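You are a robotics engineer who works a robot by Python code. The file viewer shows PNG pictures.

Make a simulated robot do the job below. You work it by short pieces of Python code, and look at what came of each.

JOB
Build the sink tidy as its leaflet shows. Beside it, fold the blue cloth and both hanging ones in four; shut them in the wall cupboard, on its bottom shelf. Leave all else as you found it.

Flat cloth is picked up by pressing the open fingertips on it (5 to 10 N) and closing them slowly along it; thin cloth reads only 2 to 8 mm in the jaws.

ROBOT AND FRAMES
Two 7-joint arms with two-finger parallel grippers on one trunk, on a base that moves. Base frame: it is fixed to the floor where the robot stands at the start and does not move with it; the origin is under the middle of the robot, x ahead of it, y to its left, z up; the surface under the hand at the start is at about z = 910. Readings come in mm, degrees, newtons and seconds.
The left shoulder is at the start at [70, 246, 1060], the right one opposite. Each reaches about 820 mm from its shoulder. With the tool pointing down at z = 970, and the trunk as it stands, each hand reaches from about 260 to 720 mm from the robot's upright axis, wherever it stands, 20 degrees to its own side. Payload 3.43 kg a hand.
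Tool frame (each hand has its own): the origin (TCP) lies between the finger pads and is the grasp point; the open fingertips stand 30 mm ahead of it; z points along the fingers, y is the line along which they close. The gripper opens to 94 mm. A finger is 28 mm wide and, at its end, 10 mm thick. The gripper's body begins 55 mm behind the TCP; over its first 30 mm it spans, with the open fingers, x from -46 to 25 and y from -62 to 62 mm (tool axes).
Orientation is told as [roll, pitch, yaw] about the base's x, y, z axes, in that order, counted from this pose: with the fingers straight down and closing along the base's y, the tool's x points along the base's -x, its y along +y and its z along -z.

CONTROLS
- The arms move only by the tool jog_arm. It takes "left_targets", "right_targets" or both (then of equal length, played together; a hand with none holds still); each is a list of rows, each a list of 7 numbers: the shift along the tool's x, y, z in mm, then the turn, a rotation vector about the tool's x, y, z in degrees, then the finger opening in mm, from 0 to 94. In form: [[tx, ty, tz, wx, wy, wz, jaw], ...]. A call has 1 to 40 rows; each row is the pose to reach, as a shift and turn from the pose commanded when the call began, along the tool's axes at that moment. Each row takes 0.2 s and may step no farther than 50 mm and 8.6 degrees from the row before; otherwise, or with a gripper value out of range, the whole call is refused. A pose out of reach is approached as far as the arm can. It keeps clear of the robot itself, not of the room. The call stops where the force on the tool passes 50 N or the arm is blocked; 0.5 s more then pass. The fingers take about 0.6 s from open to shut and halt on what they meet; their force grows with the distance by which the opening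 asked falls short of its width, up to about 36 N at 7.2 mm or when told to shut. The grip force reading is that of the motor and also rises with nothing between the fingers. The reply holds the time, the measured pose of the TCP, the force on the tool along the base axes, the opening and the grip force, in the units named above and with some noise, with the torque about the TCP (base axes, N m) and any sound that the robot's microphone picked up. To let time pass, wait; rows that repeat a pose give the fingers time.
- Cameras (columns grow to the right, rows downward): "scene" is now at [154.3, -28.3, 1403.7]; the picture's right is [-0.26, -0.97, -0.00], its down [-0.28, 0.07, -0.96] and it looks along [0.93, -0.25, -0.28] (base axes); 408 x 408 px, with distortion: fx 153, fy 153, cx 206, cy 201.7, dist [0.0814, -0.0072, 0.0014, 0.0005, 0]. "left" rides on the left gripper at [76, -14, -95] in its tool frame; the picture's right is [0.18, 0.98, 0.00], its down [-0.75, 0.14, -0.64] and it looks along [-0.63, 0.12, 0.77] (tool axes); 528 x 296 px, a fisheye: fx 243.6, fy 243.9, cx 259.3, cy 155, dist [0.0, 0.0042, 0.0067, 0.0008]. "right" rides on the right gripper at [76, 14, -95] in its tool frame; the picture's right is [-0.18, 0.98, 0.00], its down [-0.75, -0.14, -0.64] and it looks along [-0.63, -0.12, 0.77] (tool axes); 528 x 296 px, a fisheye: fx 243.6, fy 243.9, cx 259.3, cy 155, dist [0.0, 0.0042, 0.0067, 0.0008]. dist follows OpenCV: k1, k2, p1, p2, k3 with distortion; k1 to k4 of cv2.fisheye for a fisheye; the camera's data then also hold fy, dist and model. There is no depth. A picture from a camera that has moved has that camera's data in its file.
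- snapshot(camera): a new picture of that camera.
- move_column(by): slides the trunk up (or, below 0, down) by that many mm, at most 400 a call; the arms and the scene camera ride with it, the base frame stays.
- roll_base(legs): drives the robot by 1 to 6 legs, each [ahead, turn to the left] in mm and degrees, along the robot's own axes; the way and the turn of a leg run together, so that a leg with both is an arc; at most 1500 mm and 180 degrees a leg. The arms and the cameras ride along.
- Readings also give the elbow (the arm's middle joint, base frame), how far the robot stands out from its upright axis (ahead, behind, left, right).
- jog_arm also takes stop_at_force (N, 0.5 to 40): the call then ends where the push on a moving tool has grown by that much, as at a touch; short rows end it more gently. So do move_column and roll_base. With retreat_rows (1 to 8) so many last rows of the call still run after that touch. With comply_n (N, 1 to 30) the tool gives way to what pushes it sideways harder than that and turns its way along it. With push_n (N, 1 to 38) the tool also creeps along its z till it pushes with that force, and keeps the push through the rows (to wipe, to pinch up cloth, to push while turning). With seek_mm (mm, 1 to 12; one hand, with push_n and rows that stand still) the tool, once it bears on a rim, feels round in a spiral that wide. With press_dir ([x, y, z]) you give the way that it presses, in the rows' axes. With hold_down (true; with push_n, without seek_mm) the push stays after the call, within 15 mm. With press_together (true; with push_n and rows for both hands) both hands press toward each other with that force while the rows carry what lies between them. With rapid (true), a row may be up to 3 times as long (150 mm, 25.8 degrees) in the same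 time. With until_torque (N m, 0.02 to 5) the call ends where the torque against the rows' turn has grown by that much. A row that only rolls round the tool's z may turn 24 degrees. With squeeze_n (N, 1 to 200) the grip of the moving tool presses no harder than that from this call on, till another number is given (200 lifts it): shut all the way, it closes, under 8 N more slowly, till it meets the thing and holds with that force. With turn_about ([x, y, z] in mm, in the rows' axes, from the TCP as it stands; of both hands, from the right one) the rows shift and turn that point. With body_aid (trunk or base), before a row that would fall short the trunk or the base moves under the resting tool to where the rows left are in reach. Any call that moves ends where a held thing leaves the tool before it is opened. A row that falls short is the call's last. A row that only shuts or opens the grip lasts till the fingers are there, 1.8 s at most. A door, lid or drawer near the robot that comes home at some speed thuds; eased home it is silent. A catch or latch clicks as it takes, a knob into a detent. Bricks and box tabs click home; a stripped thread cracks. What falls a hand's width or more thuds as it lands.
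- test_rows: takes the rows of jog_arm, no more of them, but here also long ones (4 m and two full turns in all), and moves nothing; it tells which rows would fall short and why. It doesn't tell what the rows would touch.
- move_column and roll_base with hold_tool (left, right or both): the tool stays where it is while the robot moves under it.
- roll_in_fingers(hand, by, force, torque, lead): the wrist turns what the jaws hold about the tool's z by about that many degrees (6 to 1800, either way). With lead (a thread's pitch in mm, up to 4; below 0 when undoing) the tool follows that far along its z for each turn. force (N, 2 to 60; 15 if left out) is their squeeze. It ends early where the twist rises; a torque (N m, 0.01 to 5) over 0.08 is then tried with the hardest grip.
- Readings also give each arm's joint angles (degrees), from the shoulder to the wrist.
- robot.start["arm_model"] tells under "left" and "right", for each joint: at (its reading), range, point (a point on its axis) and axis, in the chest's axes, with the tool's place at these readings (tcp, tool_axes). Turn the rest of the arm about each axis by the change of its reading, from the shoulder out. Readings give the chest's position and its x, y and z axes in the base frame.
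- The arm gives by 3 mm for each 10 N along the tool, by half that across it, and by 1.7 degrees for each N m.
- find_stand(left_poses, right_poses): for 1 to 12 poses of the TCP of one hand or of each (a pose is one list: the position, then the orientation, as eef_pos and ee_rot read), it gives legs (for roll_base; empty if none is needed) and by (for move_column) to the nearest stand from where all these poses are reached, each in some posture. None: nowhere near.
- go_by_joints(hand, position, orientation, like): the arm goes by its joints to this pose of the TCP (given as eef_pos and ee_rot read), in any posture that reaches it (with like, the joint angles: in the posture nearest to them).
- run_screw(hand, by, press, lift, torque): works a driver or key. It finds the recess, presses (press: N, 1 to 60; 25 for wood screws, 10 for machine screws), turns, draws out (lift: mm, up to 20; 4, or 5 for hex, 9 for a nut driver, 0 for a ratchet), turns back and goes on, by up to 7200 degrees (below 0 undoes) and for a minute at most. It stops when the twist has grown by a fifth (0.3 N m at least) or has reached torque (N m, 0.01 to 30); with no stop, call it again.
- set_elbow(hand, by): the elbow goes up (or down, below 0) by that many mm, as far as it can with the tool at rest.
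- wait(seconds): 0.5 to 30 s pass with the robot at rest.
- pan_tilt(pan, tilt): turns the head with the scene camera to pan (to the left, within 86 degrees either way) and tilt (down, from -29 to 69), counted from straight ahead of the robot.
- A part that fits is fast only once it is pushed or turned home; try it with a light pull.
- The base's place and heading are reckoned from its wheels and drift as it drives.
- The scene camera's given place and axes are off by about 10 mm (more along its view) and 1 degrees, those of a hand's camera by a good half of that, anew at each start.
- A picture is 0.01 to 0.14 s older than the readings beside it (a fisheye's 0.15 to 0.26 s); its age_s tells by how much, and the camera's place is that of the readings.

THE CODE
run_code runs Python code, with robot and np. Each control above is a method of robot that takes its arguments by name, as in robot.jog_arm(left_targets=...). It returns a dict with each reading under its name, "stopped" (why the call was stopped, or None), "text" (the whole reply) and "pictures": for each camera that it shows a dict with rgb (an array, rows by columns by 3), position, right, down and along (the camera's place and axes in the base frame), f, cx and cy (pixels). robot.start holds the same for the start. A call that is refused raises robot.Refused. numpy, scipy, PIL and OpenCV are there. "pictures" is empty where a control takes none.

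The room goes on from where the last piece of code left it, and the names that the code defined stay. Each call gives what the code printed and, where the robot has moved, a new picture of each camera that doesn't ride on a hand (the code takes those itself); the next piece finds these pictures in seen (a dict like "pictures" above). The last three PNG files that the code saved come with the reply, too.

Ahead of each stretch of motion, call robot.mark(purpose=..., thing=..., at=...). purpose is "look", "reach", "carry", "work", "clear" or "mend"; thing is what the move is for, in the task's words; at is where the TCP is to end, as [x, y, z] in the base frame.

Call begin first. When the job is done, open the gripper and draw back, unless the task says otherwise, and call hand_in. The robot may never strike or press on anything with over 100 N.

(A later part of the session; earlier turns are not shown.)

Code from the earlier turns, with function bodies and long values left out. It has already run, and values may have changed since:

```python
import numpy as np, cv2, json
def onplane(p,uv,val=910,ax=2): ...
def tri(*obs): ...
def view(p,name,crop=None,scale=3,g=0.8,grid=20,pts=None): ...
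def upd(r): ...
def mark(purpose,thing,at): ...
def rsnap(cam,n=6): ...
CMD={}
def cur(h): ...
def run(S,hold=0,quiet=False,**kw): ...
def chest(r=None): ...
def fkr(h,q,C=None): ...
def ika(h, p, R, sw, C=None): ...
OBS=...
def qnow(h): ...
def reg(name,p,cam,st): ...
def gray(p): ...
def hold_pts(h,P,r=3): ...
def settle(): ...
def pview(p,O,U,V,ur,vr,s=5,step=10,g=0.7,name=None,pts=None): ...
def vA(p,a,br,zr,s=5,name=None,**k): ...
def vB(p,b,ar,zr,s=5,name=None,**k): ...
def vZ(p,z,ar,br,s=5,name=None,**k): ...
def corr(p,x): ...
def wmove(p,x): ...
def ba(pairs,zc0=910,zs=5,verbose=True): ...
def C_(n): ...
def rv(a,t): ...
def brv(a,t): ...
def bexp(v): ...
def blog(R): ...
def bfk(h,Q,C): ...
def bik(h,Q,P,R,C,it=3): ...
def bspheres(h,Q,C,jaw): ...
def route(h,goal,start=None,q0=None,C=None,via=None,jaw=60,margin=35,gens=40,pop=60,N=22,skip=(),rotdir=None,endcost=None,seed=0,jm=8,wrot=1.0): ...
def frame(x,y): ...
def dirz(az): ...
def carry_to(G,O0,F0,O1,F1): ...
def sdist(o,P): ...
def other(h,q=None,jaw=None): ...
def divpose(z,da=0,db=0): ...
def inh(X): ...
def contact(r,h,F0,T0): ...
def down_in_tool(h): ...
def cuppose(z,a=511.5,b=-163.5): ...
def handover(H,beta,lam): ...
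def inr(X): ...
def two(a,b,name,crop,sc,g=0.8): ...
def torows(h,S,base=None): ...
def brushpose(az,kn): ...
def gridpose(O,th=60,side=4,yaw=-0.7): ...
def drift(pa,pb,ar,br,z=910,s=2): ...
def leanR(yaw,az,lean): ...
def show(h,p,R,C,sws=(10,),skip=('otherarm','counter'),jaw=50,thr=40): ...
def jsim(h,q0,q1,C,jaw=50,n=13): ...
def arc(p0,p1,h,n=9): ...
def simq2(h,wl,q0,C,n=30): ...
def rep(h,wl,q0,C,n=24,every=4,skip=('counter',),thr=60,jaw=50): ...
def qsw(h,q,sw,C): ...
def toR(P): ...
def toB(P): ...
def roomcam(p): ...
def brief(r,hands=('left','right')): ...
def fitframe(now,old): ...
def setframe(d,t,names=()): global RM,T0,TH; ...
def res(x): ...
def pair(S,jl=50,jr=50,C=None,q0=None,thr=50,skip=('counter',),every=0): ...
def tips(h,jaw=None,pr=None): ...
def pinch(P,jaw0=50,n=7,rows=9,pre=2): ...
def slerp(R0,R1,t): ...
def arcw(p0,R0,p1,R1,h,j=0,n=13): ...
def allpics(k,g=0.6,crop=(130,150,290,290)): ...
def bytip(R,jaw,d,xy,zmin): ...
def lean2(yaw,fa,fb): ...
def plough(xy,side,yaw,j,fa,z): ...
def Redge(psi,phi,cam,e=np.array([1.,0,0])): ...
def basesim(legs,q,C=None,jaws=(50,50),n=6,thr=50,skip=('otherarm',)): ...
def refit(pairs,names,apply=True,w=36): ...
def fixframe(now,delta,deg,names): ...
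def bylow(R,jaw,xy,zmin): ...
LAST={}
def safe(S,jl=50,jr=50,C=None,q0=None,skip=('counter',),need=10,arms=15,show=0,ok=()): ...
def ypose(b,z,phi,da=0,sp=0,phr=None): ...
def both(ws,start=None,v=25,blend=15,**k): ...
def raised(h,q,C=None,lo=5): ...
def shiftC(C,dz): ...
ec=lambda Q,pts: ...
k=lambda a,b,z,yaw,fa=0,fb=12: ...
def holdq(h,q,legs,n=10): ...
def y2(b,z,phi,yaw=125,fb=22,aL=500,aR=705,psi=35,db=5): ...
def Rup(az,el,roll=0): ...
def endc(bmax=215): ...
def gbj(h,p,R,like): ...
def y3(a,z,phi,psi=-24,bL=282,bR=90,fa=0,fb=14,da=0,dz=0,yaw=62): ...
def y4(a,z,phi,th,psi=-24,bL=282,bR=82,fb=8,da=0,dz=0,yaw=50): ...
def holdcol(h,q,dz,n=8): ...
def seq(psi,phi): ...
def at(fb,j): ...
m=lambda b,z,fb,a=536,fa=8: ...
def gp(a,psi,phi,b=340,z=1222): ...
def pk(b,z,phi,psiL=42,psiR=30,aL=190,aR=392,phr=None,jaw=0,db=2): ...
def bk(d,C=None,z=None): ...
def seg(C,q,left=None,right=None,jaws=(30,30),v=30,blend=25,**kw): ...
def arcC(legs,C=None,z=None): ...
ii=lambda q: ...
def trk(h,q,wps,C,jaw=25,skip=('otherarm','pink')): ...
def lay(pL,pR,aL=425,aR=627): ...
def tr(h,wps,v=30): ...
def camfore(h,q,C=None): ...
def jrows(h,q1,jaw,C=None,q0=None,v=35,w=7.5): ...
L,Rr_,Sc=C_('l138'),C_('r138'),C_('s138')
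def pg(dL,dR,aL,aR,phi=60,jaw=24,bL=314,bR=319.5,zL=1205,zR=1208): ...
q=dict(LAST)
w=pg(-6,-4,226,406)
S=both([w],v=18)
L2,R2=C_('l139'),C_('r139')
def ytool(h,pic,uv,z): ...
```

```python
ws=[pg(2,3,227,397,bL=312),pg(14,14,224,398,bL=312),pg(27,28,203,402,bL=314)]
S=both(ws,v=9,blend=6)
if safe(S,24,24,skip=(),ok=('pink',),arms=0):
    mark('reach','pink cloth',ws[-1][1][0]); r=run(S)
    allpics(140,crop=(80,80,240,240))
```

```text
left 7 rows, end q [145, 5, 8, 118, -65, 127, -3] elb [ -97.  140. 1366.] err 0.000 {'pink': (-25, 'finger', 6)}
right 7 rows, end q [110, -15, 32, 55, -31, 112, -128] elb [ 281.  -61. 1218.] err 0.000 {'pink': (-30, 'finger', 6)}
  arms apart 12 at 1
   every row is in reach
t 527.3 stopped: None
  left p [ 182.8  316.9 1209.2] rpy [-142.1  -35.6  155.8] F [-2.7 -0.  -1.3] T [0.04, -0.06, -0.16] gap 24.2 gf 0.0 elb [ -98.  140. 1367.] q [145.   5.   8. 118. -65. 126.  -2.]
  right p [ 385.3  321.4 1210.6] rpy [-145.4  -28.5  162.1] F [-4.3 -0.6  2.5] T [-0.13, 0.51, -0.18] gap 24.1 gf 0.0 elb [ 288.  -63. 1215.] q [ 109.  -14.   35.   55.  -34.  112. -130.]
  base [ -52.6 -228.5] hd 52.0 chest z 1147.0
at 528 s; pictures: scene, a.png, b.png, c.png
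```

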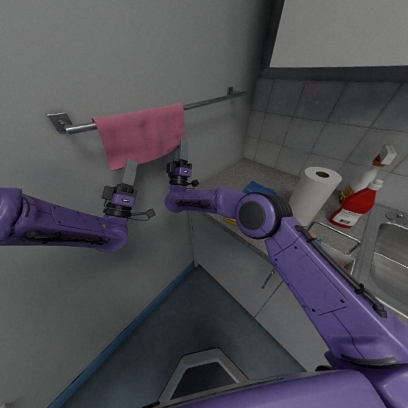

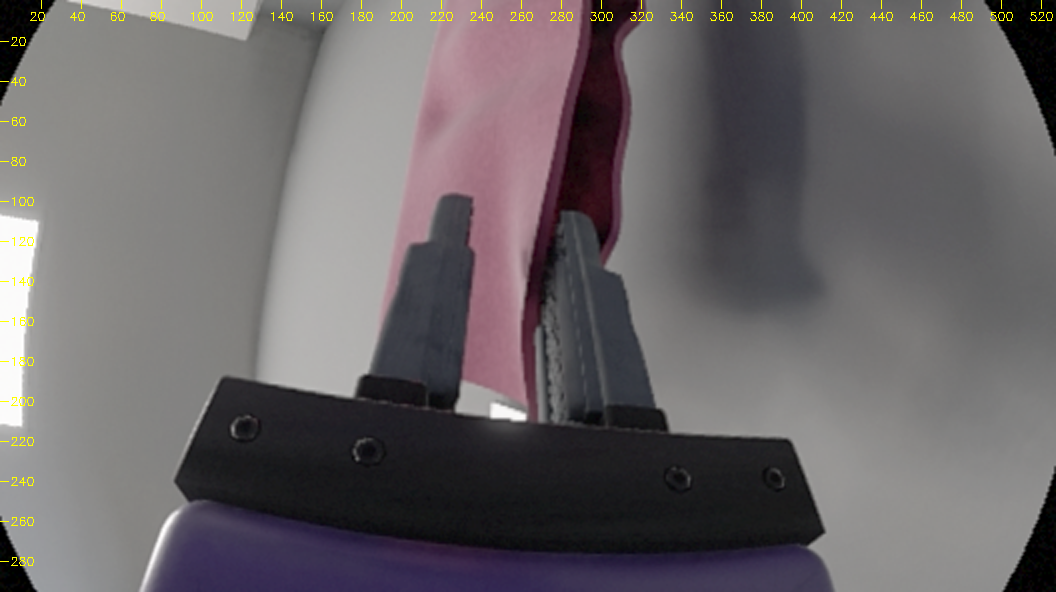

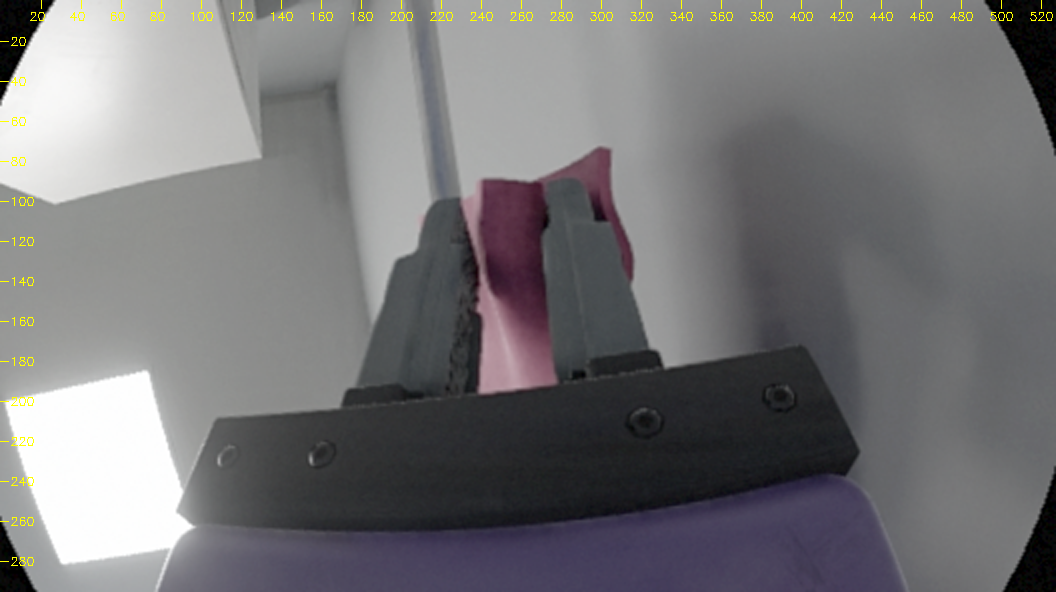

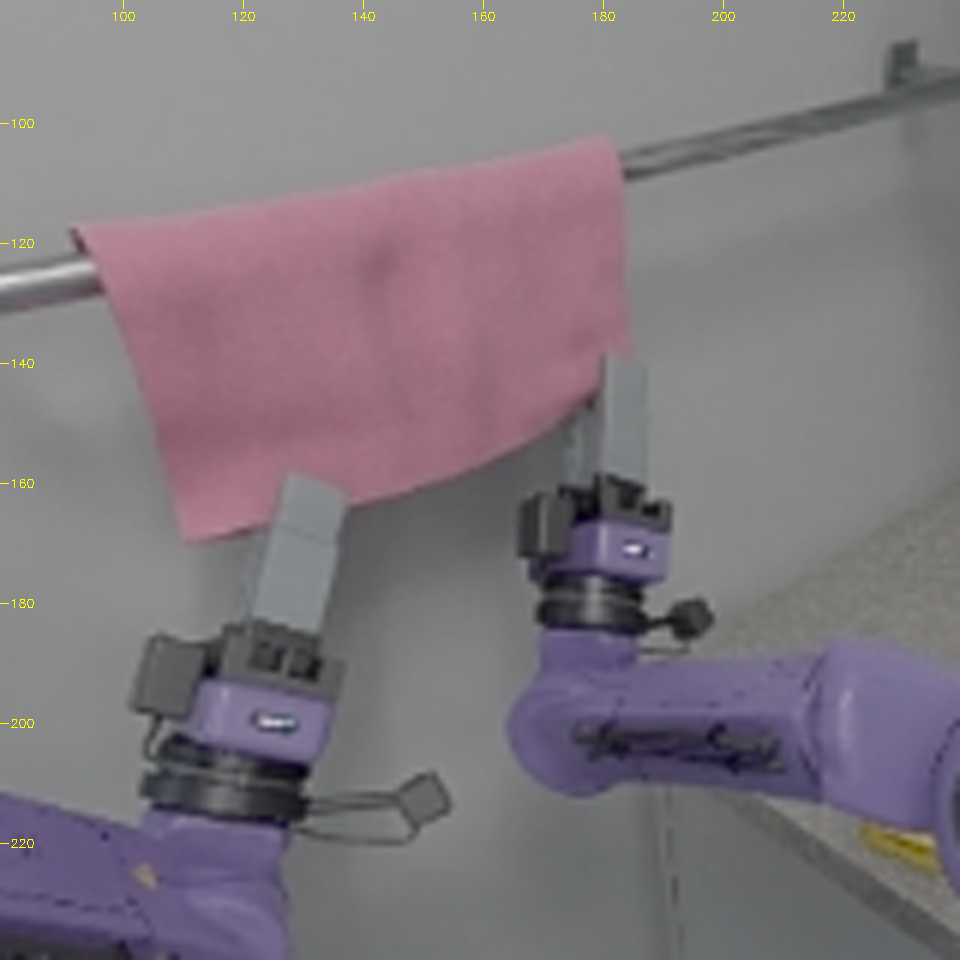

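```python
L3,R3,S3=C_('l140'),C_('r140'),C_('s140')
view(L3,'a.png',crop=(190,60,330,220),scale=6,g=0.7)
view(R3,'b.png',crop=(200,60,330,205),scale=7,g=0.7)
view(S3,'c.png',crop=(100,120,200,185),scale=10,g=0.7)
print(tri((L3,(268,212)),(S3,(110,170))))
print(tri((R3,(240,89)),(S3,(185,139))))
```

```text
(array([ 148. ,  342. , 1221.4]), [[0.0, 0.3], [0.1, -0.1]])
(array([ 419. ,  326.8, 1238.5]), [[-2.4, -2.4], [-0.5, 0.1]])
at 528 s; pictures: a.png, b.png, c.png
```

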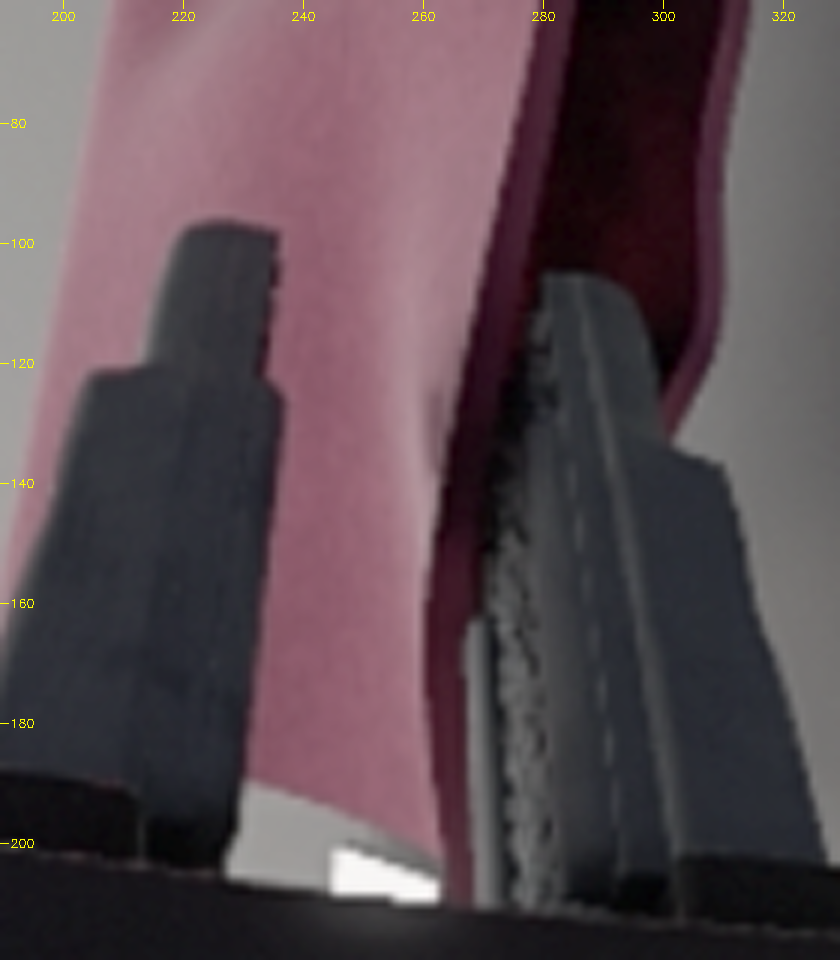

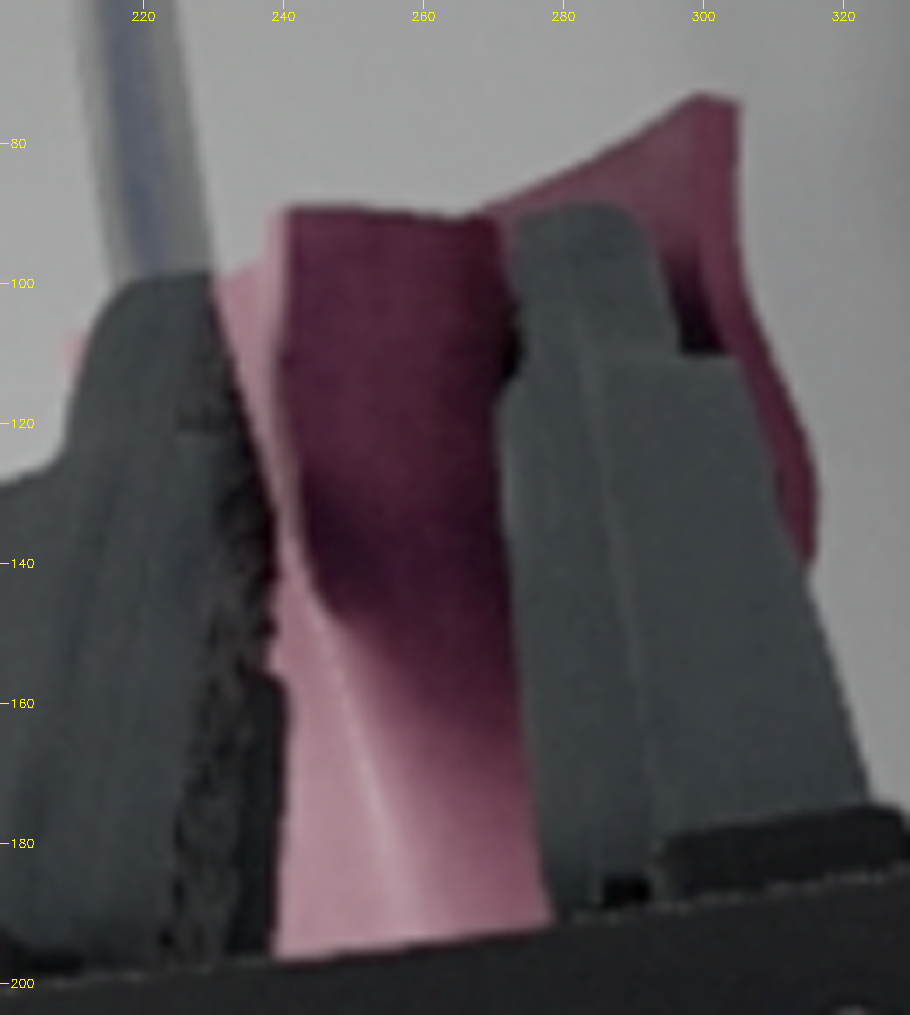

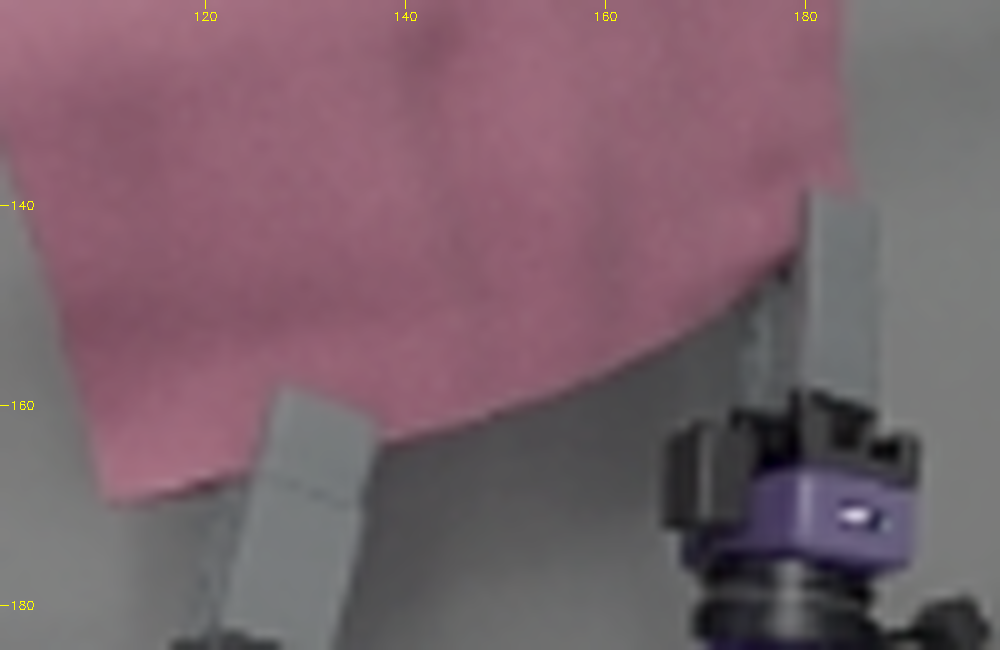

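```python
w=pg(27,28,201,400,jaw=52,bL=315,bR=320)
S={'left':[w[0]]*3,'right':[w[1]]*3}
if safe(S,52,52,skip=(),ok=('pink',),arms=0):
    mark('mend','pink cloth',w[1][0]); r=run(S)
    allpics(141,crop=(80,80,240,240))
```

```text
left 3 rows, end q [145, 5, 8, 118, -65, 127, -3] elb [ -99.  141. 1367.] err 0.000 {'pink': (-25, 'finger', 2)}
right 3 rows, end q [109, -14, 35, 55, -34, 112, -130] elb [ 287.  -62. 1215.] err 0.000 {'leftwall': (43, 'finger', 2), 'pink': (-28, 'finger', 0)}
  arms apart 35 at 1
   every row is in reach
t 528.3 stopped: None
  left p [ 180.5  316.5 1209.2] rpy [-142.1  -35.5  155.8] F [-3.5  0.1 -0.8] T [0.04, 0.06, -0.2] gap 52.2 gf 0.0 elb [ -98.  140. 1367.] q [145.   5.   8. 118. -65. 127.  -3.]
  right p [ 384.3  321.5 1210.5] rpy [-145.7  -27.8  162.2] F [-4.8 -1.2  2.6] T [-0.2, 0.57, -0.17] gap 52.1 gf 0.2 elb [ 287.  -63. 1214.] q [ 109.  -14.   35.   55.  -35.  112. -130.]
  base [ -52.6 -228.5] hd 52.0 chest z 1147.0
at 531 s; pictures: scene, a.png, b.png, c.png
```

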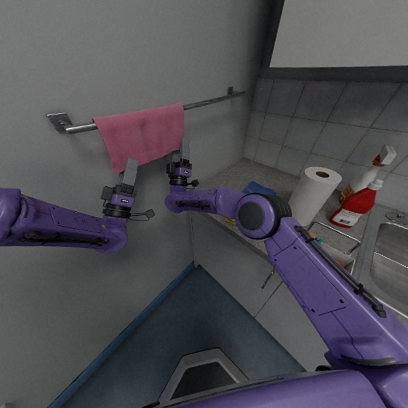

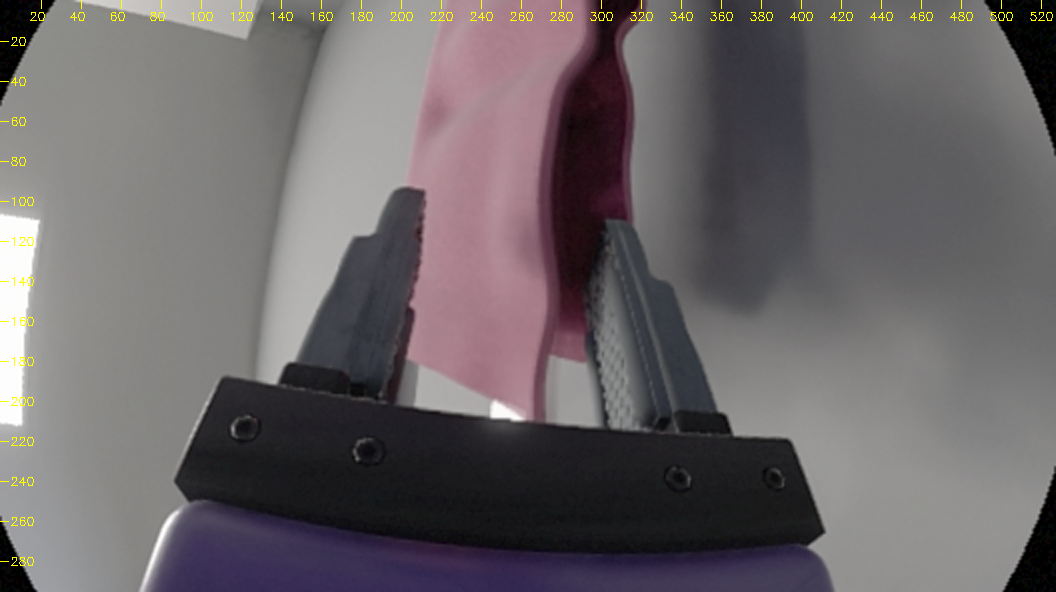

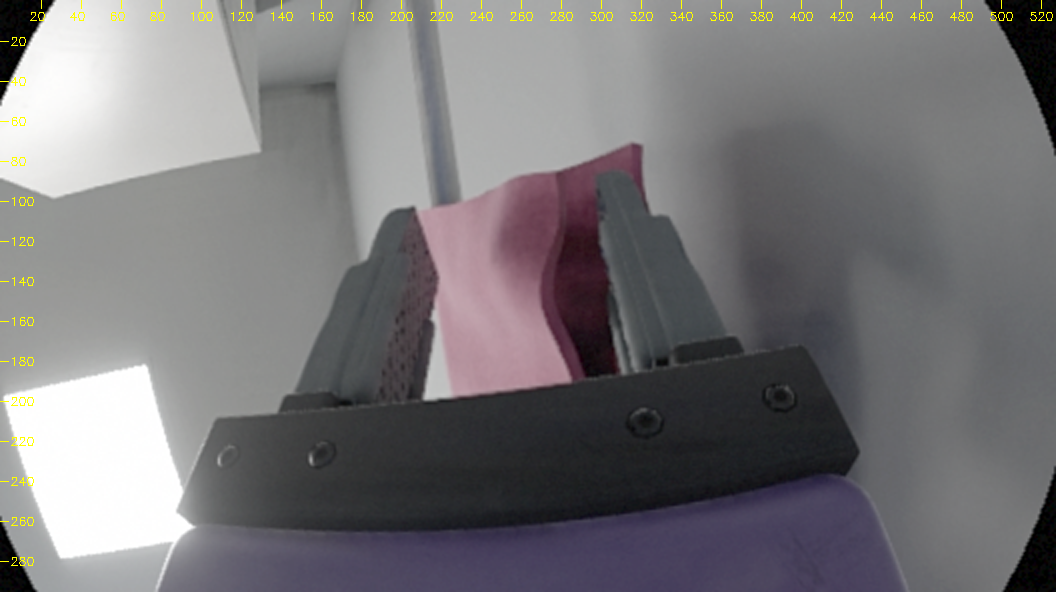

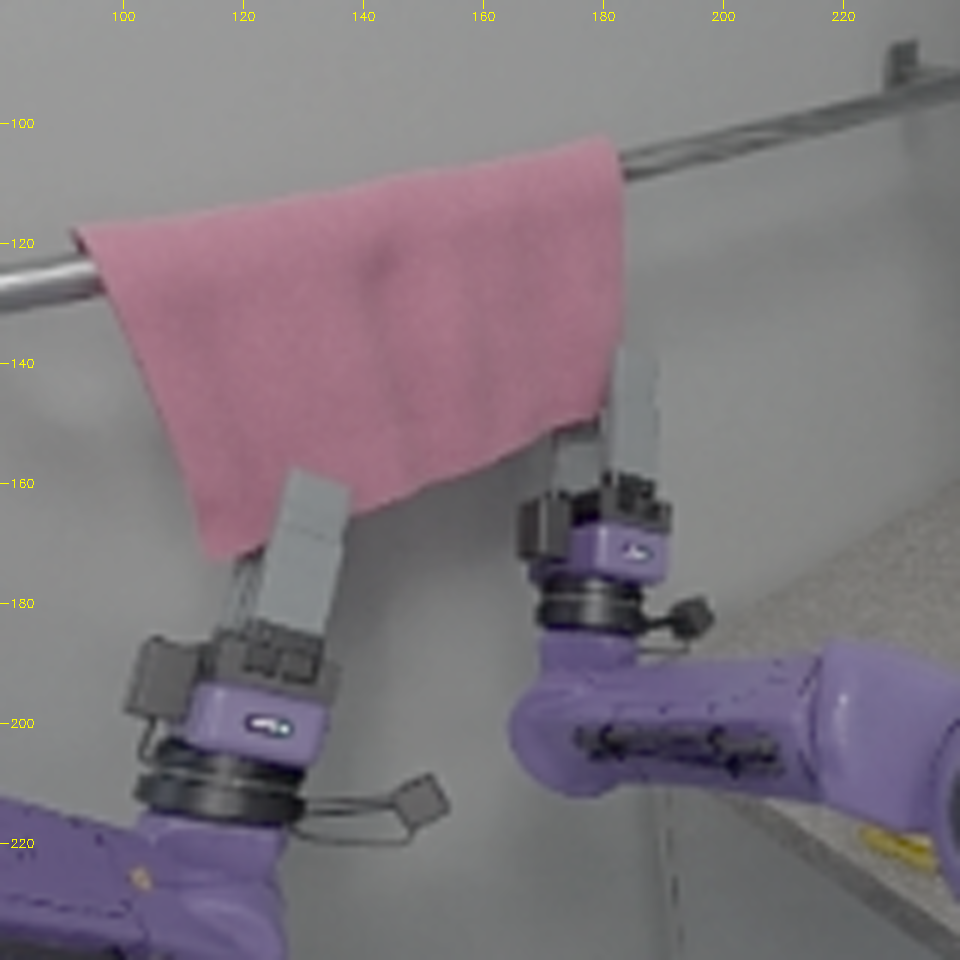

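```python
w0=pg(31,33,192,398,jaw=48,bL=316,bR=321); w1=pg(31,33,192,398,jaw=22,bL=316,bR=321); w2=pg(31,33,192,398,jaw=0,bL=316,bR=321)
S={'left':[w0[0],w1[0],w2[0],w2[0]],'right':[w0[1],w1[1],w2[1],w2[1]]}
mark('reach','pink cloth',w2[1][0]); r=run(S)
allpics(142,crop=(80,80,240,240))
```

```text
t 541.3 stopped: None
  left p [ 172.   320.9 1212.7] rpy [-142.7  -35.3  156.1] F [-3.6  0.5 -0.5] T [0.07, 0.07, -0.25] gap 7.0 gf 16.4 elb [-104.  140. 1369.] q [146.   6.   6. 119. -67. 127.  -2.]
  right p [ 381.7  325.  1214.6] rpy [-145.5  -28.3  162.2] F [-4.5 -1.9  2.8] T [-0.27, 0.59, -0.06] gap 6.9 gf 23.7 elb [ 285.  -61. 1214.] q [ 109.  -14.   35.   54.  -34.  110. -130.]
  base [ -52.6 -228.5] hd 52.0 chest z 1147.0
at 541 s; pictures: scene, a.png, b.png, c.png
```

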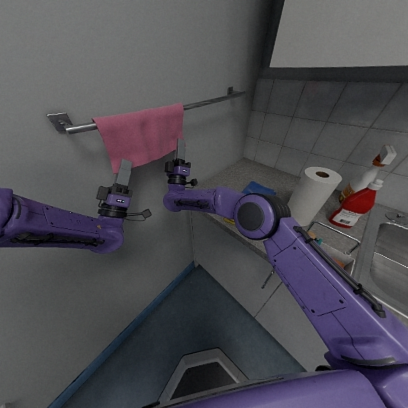

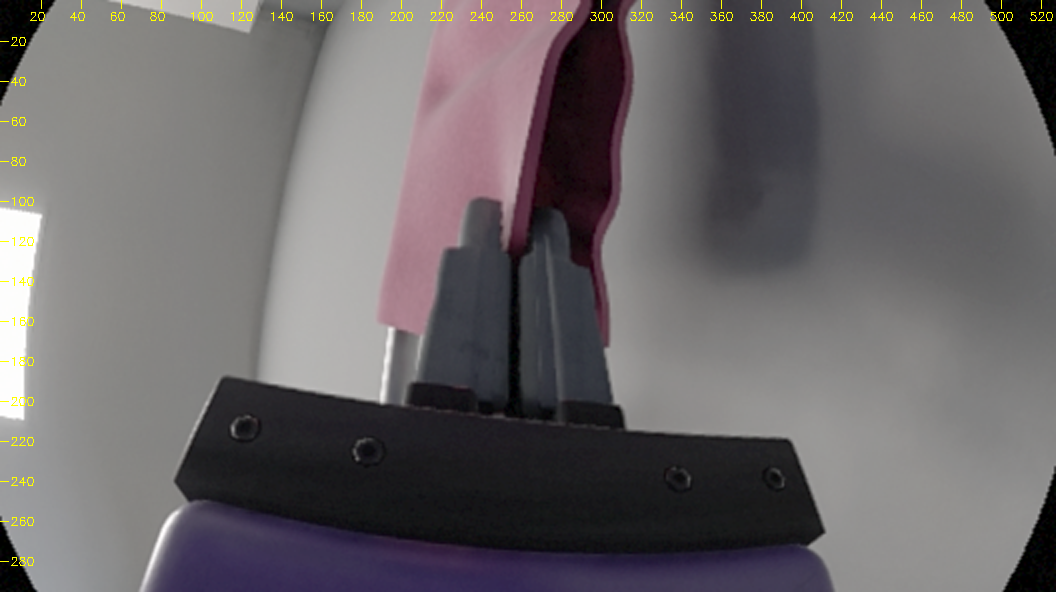

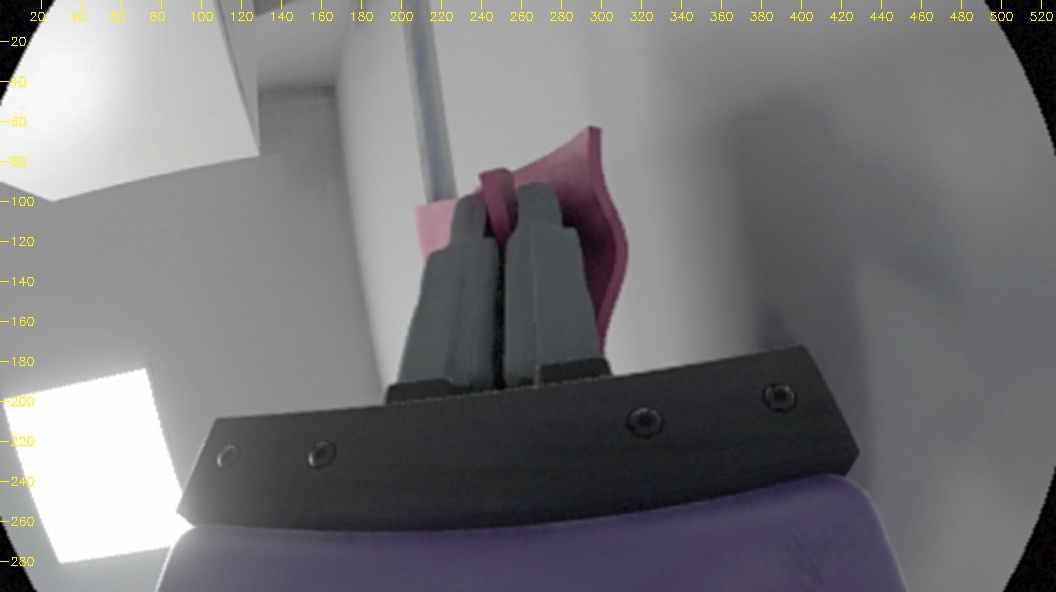

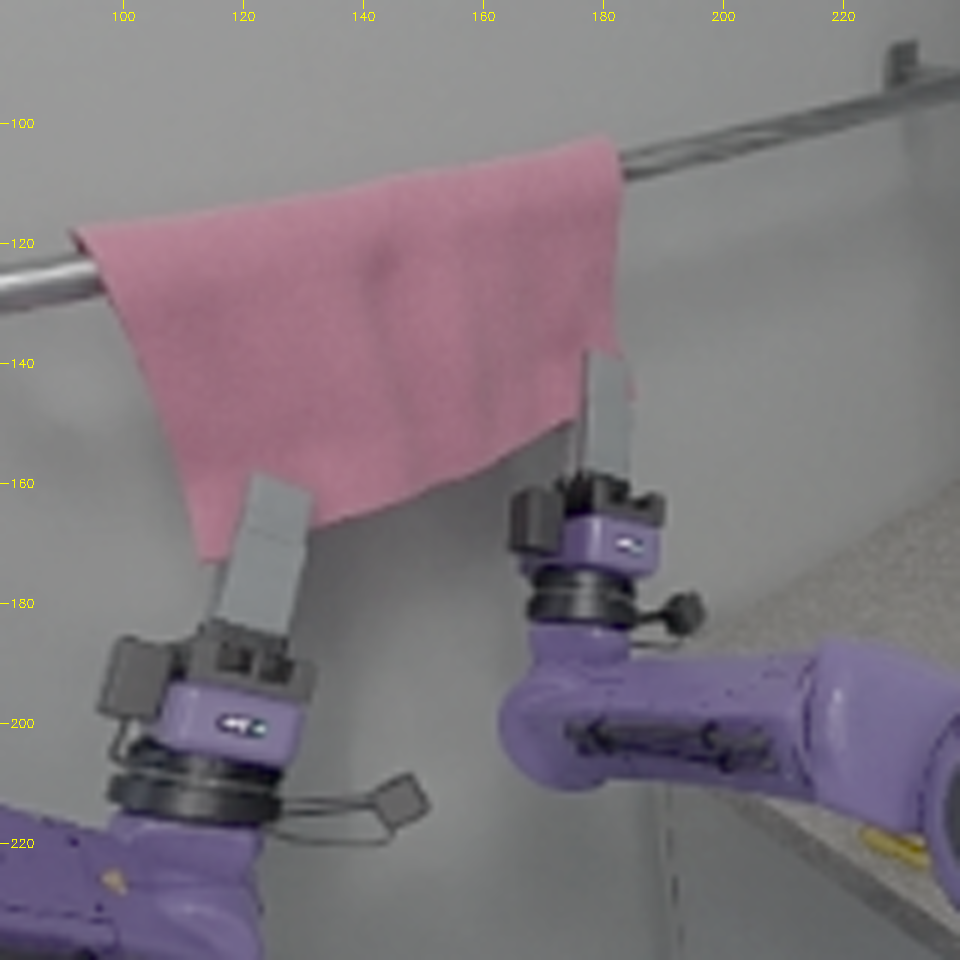

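```python
def pk2(a,b,z,phi,phr=None,sp=209,jaw=0,db=2,dz=2):
    RL,RR=Redge(42,phi,1),Redge(33,phi if phr is None else phr,1)
    return (np.array([a,b,z])-30*RL[:,2],RL,jaw),(np.array([a+sp,b+db,z+dz])-30*RR[:,2],RR,jaw)
ws=[pk2(205,285,1220,50,sp=207),pk2(232,235,1200,32),pk2(255,200,1183,8)]
S=both(ws,v=20,blend=20)
if safe(S,7,7,skip=(),ok=('pink',),arms=10):
    mark('carry','pink cloth',ws[-1][1][0]); r=run(S)
    for c,n in (('scene','s'),): reg(n+'143',rsnap(c,1),c,143)
```

```text
left 11 rows, end q [141, 18, 54, 131, -10, 106, 0] elb [-132.  170. 1355.] err 0.000 {'pink': (-13, 'finger', 0)}
right 11 rows, end q [146, 21, 28, 117, -15, 72, -141] elb [ 366. -248. 1362.] err 0.000 {'pink': (-17, 'finger', 0)}
  arms apart 41 at 0
   every row is in reach
t 544.3 stopped: None
  left p [ 234.8  177.2 1179.6] rpy [-95.8  -5.4 138.2] F [-3.9  1.  -1.2] T [0.11, -0.17, -0.51] gap 7.0 gf 16.8 elb [-132.  170. 1356.] q [141.  18.  54. 132.  -9. 106.   0.]
  right p [ 447.5  176.7 1181.8] rpy [-96.9  -4.4 147.3] F [-3.5 -0.8  2.7] T [-0.22, 0.25, -0.36] gap 6.7 gf 23.2 elb [ 366. -248. 1362.] q [ 146.   21.   28.  117.  -15.   73. -141.]
  base [ -52.6 -228.5] hd 52.0 chest z 1147.3
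at 545 s; pictures: scene
```

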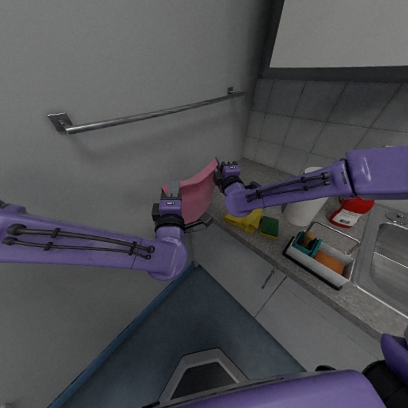

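```python
OBS.pop('pink',None)
q={h:np.array(qnow(h)) for h in ('left','right')}
C2=basesim([[122,-8]],q,jaws=(7,7))
lw=[pk2(432,196,1178,-10),pk2(432,328,1045,-12,-15),pk2(432,295,988,-24,-38),pk2(432,240,947,-34,-48)]
q2=seg(C2,q,left=[w[0] for w in lw],right=[w[1] for w in lw],jaws=(7,7),skip=(),show=4,v=25,blend=15)
```

```text
base ends [  33. -139. 1147.] 44 {'left': [371.0, 224.0, 1180.0], 'right': [581.0, 194.0, 1182.0]} {}
    3 [ 412.  193. 1163.] [132, 10, 67, 118, 7, 110, 0] elb [  60.  258. 1332.]
    7 [ 412.  259. 1097.] [124, 15, 57, 118, -2, 103, 8] elb [  54.  295. 1294.]
    11 [ 412.  290. 1022.] [115, 19, 54, 115, -7, 97, 16] elb [  56.  320. 1248.]
    15 [412. 227. 964.] [105, 15, 59, 115, -4, 98, 23] elb [  82.  316. 1209.]
left 17 rows, end q [105, 14, 59, 115, -4, 98, 24] elb [  84.  315. 1206.] err 0.000 {'leftwall': (31, 'upper', 12), 'counter': (24, 'finger', 16), 'rail': (16, 'upper', 7)}
    3 [ 625.  193. 1165.] [149, 27, 24, 110, -5, 38, -143] elb [ 450. -246. 1361.]
    7 [ 625.  262. 1097.] [134, 16, 28, 96, -5, 41, -143] elb [ 459. -163. 1324.]
    11 [ 625.  290. 1028.] [128, 3, 22, 86, 13, 29, -149] elb [ 433. -103. 1305.]
    15 [625. 231. 972.] [133, -7, 9, 92, 32, 16, -155] elb [ 390.  -80. 1322.]
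right 17 rows, end q [133, -8, 9, 93, 32, 16, -156] elb [ 389.  -80. 1322.] err 0.000 {'counter': (28, 'finger', 16), 'blue': (25, 'finger', 16), 'yellow': (9, 'grip', 16)}
  arms apart 43 at 9
at 545 s; pictures: none, as the robot has not moved
```

```python
P,R=fkr('left',q['left'],chest())[:2]
for sw in (0,8,16,24):
    x=[x for x in ika('left',P,R,sw,chest()) if abs(x[2])<120 and x[5]>0]
    if not x: print(sw,'-'); continue
    x=x[0]; c=trk('left',x,[w[0] for w in lw],C2,jaw=7)
    print(sw,ii(x),np.round(fkr('left',x,chest())[2][3]),'->',ii(c[0]),c[1])
```

```text
0 [169, -9, 40, 132, 16, 81, 40] [-101.   -2. 1421.] -> [131, -9, 39, 115, 22, 75, 60] err 0.000 mg (1, 1) eb 196 {'counter': (24, 'finger')}
8 [164, -3, 42, 132, 12, 87, 33] [-108.   34. 1418.] -> [127, -4, 42, 115, 18, 80, 52] err 0.000 mg (7, 1) eb 227 {'counter': (24, 'finger')}
16 [159, 2, 44, 132, 7, 92, 25] [-115.   70. 1410.] -> [122, 1, 46, 115, 13, 85, 45] err 0.000 mg (12, 1) eb 255 {'counter': (24, 'finger')}
24 [153, 8, 47, 132, 2, 97, 17] [-121.  105. 1397.] -> [116, 6, 50, 115, 7, 90, 38] err 0.000 mg (14, 4) eb 280 {'rail': (18, 'upper'), 'counter': (24, 'finger')}
at 545 s; pictures: none, as the robot has not moved
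```

```python
mark('carry','pink cloth',(581,194,1182))
r=robot.set_elbow(hand='left',by=55); upd(r); CMD['left']=None; brief(r,('left',))
q={h:np.array(qnow(h)) for h in ('left','right')}
basesim([[122,-8]],q,jaws=(7,7))
r=robot.roll_base(legs=[[122,-8]]); upd(r); CMD['left']=CMD['right']=None; brief(r)
```

```text
t 546.8 stopped: None
  left p [ 234.5  177.8 1179.3] rpy [-95.8  -5.4 138.2] F [-3.1  1.1 -0.3] T [0.02, -0.1, -0.45] gap 7.0 gf 16.3 elb [-118.   90. 1404.] q [156.   5.  45. 132.   4.  94.  21.]
  base [ -52.6 -228.5] hd 52.0 chest z 1147.6
base ends [  32. -139. 1148.] 44 {'left': [370.0, 225.0, 1180.0], 'right': [581.0, 194.0, 1182.0]} {}
t 549.1 stopped: None
  left p [ 368.8  226.2 1180.1] rpy [-95.9  -5.4 130.4] F [-3.   1.6 -1.2] T [0.07, -0.19, -0.47] gap 7.0 gf 17.1 elb [   8.  187. 1404.] q [156.   5.  45. 132.   4.  94.  20.]
  right p [ 578.9  196.3 1182.4] rpy [-97.   -4.4 139.6] F [-2.7 -1.3  3.4] T [-0.27, 0.32, -0.18] gap 6.7 gf 22.9 elb [ 443. -212. 1363.] q [ 146.   21.   28.  117.  -15.   73. -141.]
  base [  34.1 -140.5] hd 44.0 chest z 1147.6
at 549 s; pictures: scene
```

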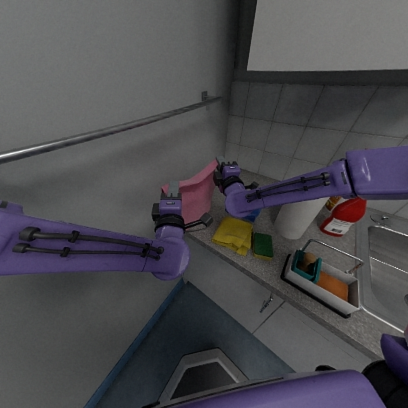

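```python
def allp(k,n=2,g=0.6,crop=(130,150,290,290)):
    for c,nm in (('left','l'),('right','r'),('scene','s')): reg(nm+str(k),rsnap(c,n),c,k)
    view(C_('l%d'%k),'a.png',scale=2,g=g); view(C_('r%d'%k),'b.png',scale=2,g=g); view(C_('s%d'%k),'c.png',crop=crop,scale=6,g=g)
allp(144,3,crop=(130,130,290,290))
```

```text
at 553 s; pictures: a.png, b.png, c.png
```

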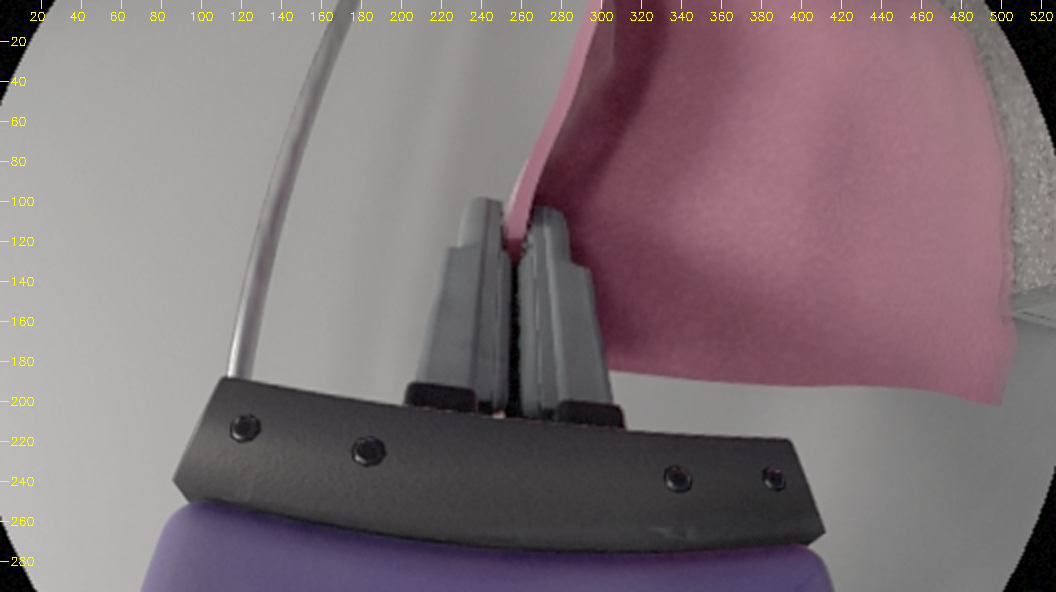

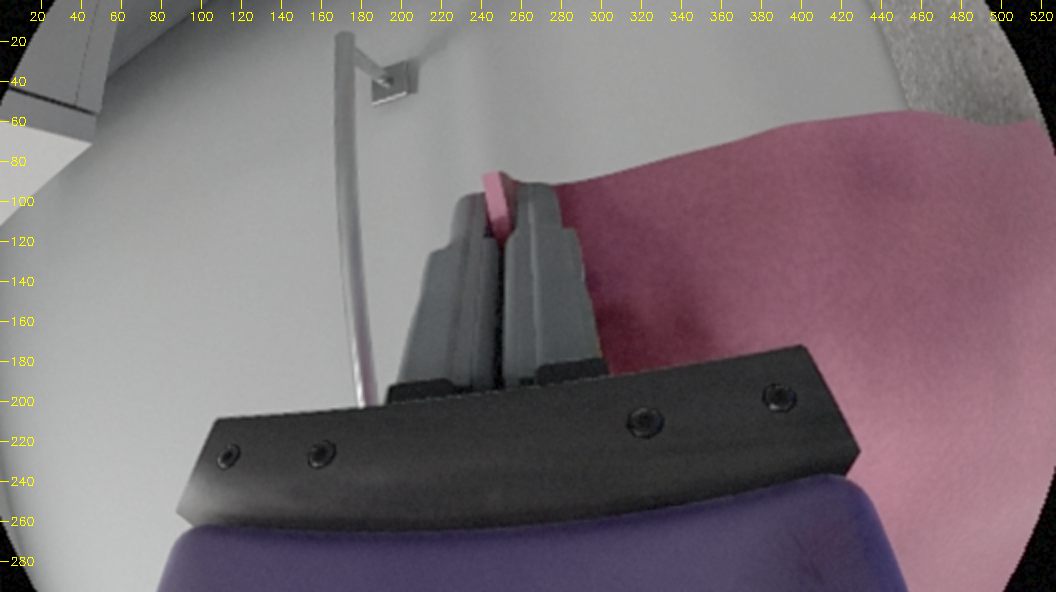

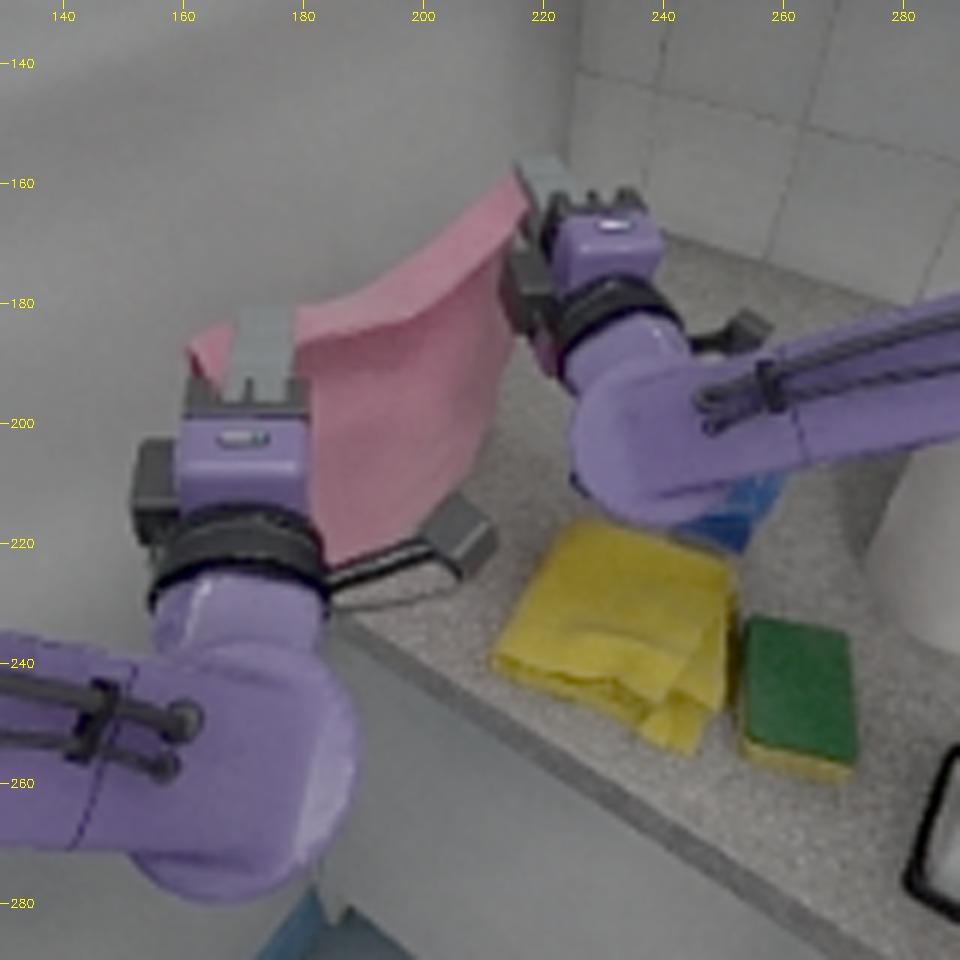

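```python
L,Rr_,Sc=C_('l144'),C_('r144'),C_('s144')
for h in ('left','right'):
    p,R=cur(h); print(h,'tip',np.round(p+30*R[:,2]))
for a in (345,355,365): print(a,np.round(onplane(L,(499,202),a,0)))
for z in (930,940): print(z,[np.round(onplane(L,uv,z)[0]).tolist() for uv in [(499,202),(507,170),(500,120),(499,70),(482,10)]])
for b in (230,250): print(b,[np.round(onplane(Rr_,uv,b,1)[0]).tolist() for uv in [(300,88),(390,62),(455,55),(515,60)]])
vZ(Sc,925,(400,700),(-150,250),s=2.5,name='a.png',g=0.7); vZ(C_('s136'),925,(400,700),(-150,250),s=2.5,name='b.png',g=0.7)
```

```text
left tip [ 392.  245. 1183.]
right tip [ 598.  219. 1186.]
345 [[ 345.   85. 1205.]]
355 [[ 355.  211. 1019.]]
365 [[365. 338. 833.]]
930 [[360.0, 272.0, 930.0], [391.0, 261.0, 930.0], [445.0, 264.0, 930.0], [500.0, 252.0, 930.0], [586.0, 247.0, 930.0]]
940 [[359.0, 265.0, 940.0], [390.0, 254.0, 940.0], [441.0, 258.0, 940.0], [494.0, 246.0, 940.0], [576.0, 241.0, 940.0]]
230 [[612.0, 230.0, 1157.0], [621.0, 230.0, 1096.0], [623.0, 230.0, 1044.0], [619.0, 230.0, 984.0]]
250 [[617.0, 250.0, 1158.0], [628.0, 250.0, 1089.0], [631.0, 250.0, 1030.0], [626.0, 250.0, 962.0]]
at 553 s; pictures: a.png, b.png
```

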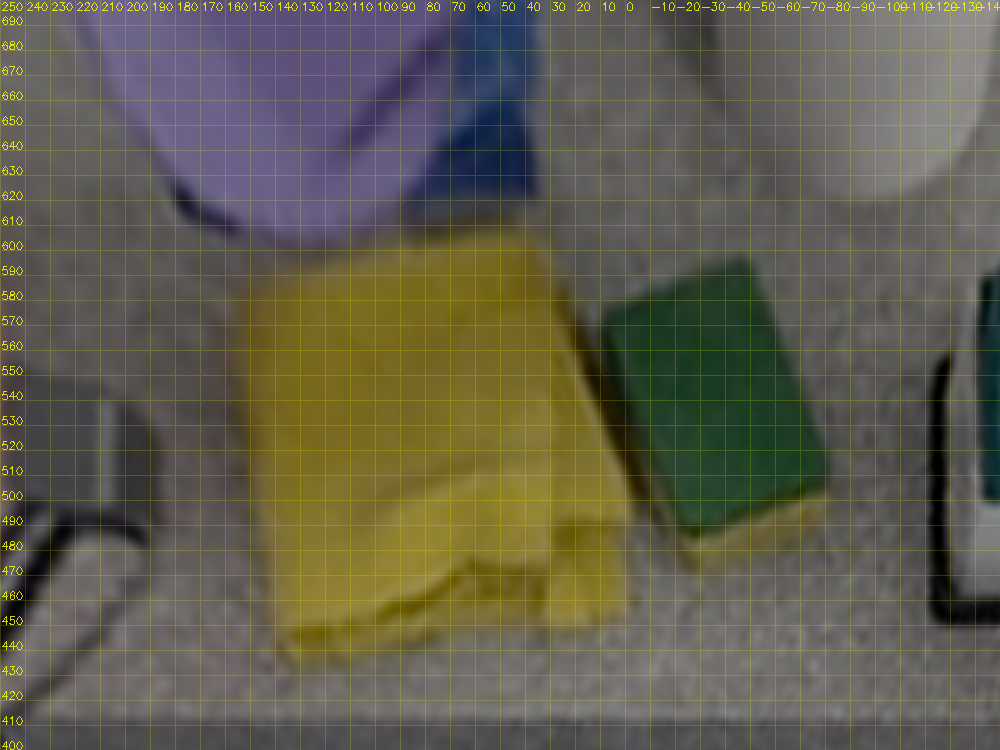

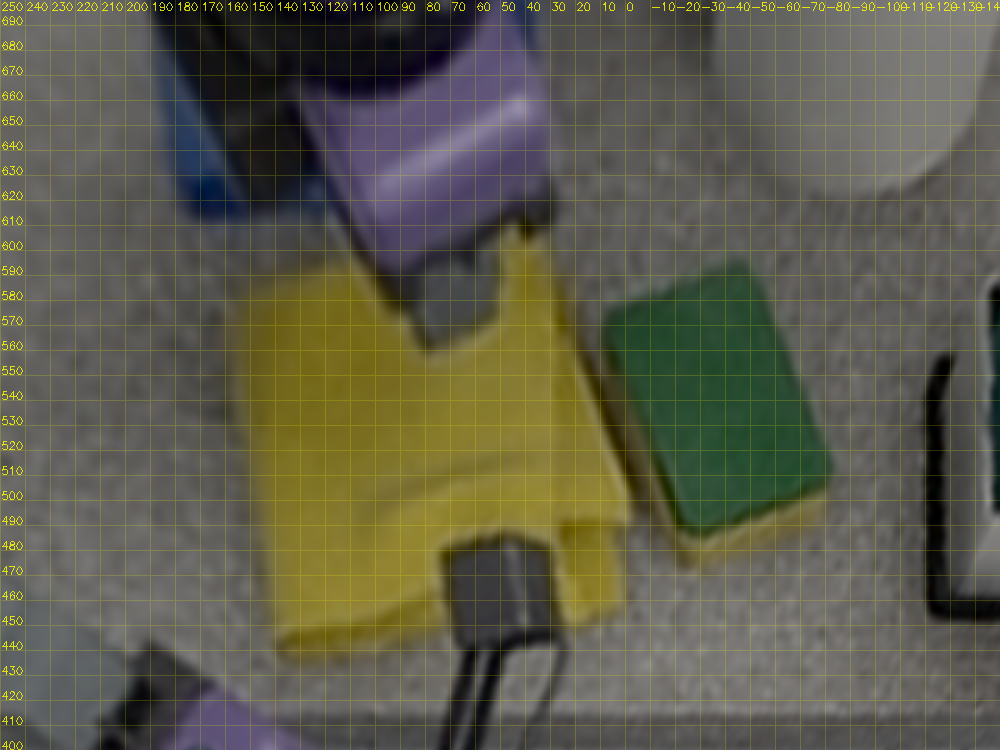

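```python
lw=[pk2(424,193,1172,-10,sp=213),pk2(424,331,1037,-12,-15,sp=213),pk2(424,298,982,-24,-38,sp=213)]
S=both(lw,v=25,blend=15)
if safe(S,7,7,skip=(),arms=10,show=4):
    mark('work','pink cloth',lw[-1][1][0]); r=run(S)
    allp(145,3,crop=(130,130,290,290))
```

```text
3 [ 404.  187. 1160.] [147, 2, 58, 119, 24, 96, 17] elb [  47.  194. 1382.]
    7 [ 404.  252. 1097.] [139, 4, 47, 120, 13, 92, 26] elb [  61.  227. 1355.]
    11 [ 404.  301. 1029.] [130, 6, 39, 116, 4, 88, 34] elb [  74.  260. 1316.]
left 15 rows, end q [124, 7, 42, 116, 6, 87, 38] elb [  83.  272. 1294.] err 0.000 {'rail': (21, 'upper', 14)}
    3 [ 621.  189. 1160.] [150, 27, 23, 112, -7, 39, -143] elb [ 449. -248. 1362.]
    7 [ 621.  257. 1095.] [134, 17, 27, 98, -6, 42, -142] elb [ 459. -165. 1326.]
    11 [ 621.  298. 1028.] [126, 5, 24, 86, 8, 34, -147] elb [ 441. -103. 1297.]
right 15 rows, end q [130, -5, 14, 85, 29, 20, -154] elb [ 401.  -77. 1311.] err 0.000 {}
  arms apart 46 at 0
   every row is in reach
t 556.5 stopped: None
  left p [404.6 278.1 990.7] rpy [-71.9  15.6 140.6] F [-3.6  1.6 -0.2] T [-0.05, -0.25, -0.52] gap 7.0 gf 17.0 elb [  84.  273. 1292.] q [124.   7.  42. 116.   5.  88.  38.]
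  right p [621.6 281.1 998.9] rpy [-57.   19.6 153.1] F [-1.7 -0.2  3.2] T [-0.22, 0.14, -0.15] gap 6.6 gf 22.5 elb [ 394.  -72. 1311.] q [ 130.   -7.   12.   85.   25.   19. -147.]
  base [  34.1 -140.5] hd 43.9 chest z 1147.0
at 557 s; pictures: scene, a.png, b.png, c.png
```

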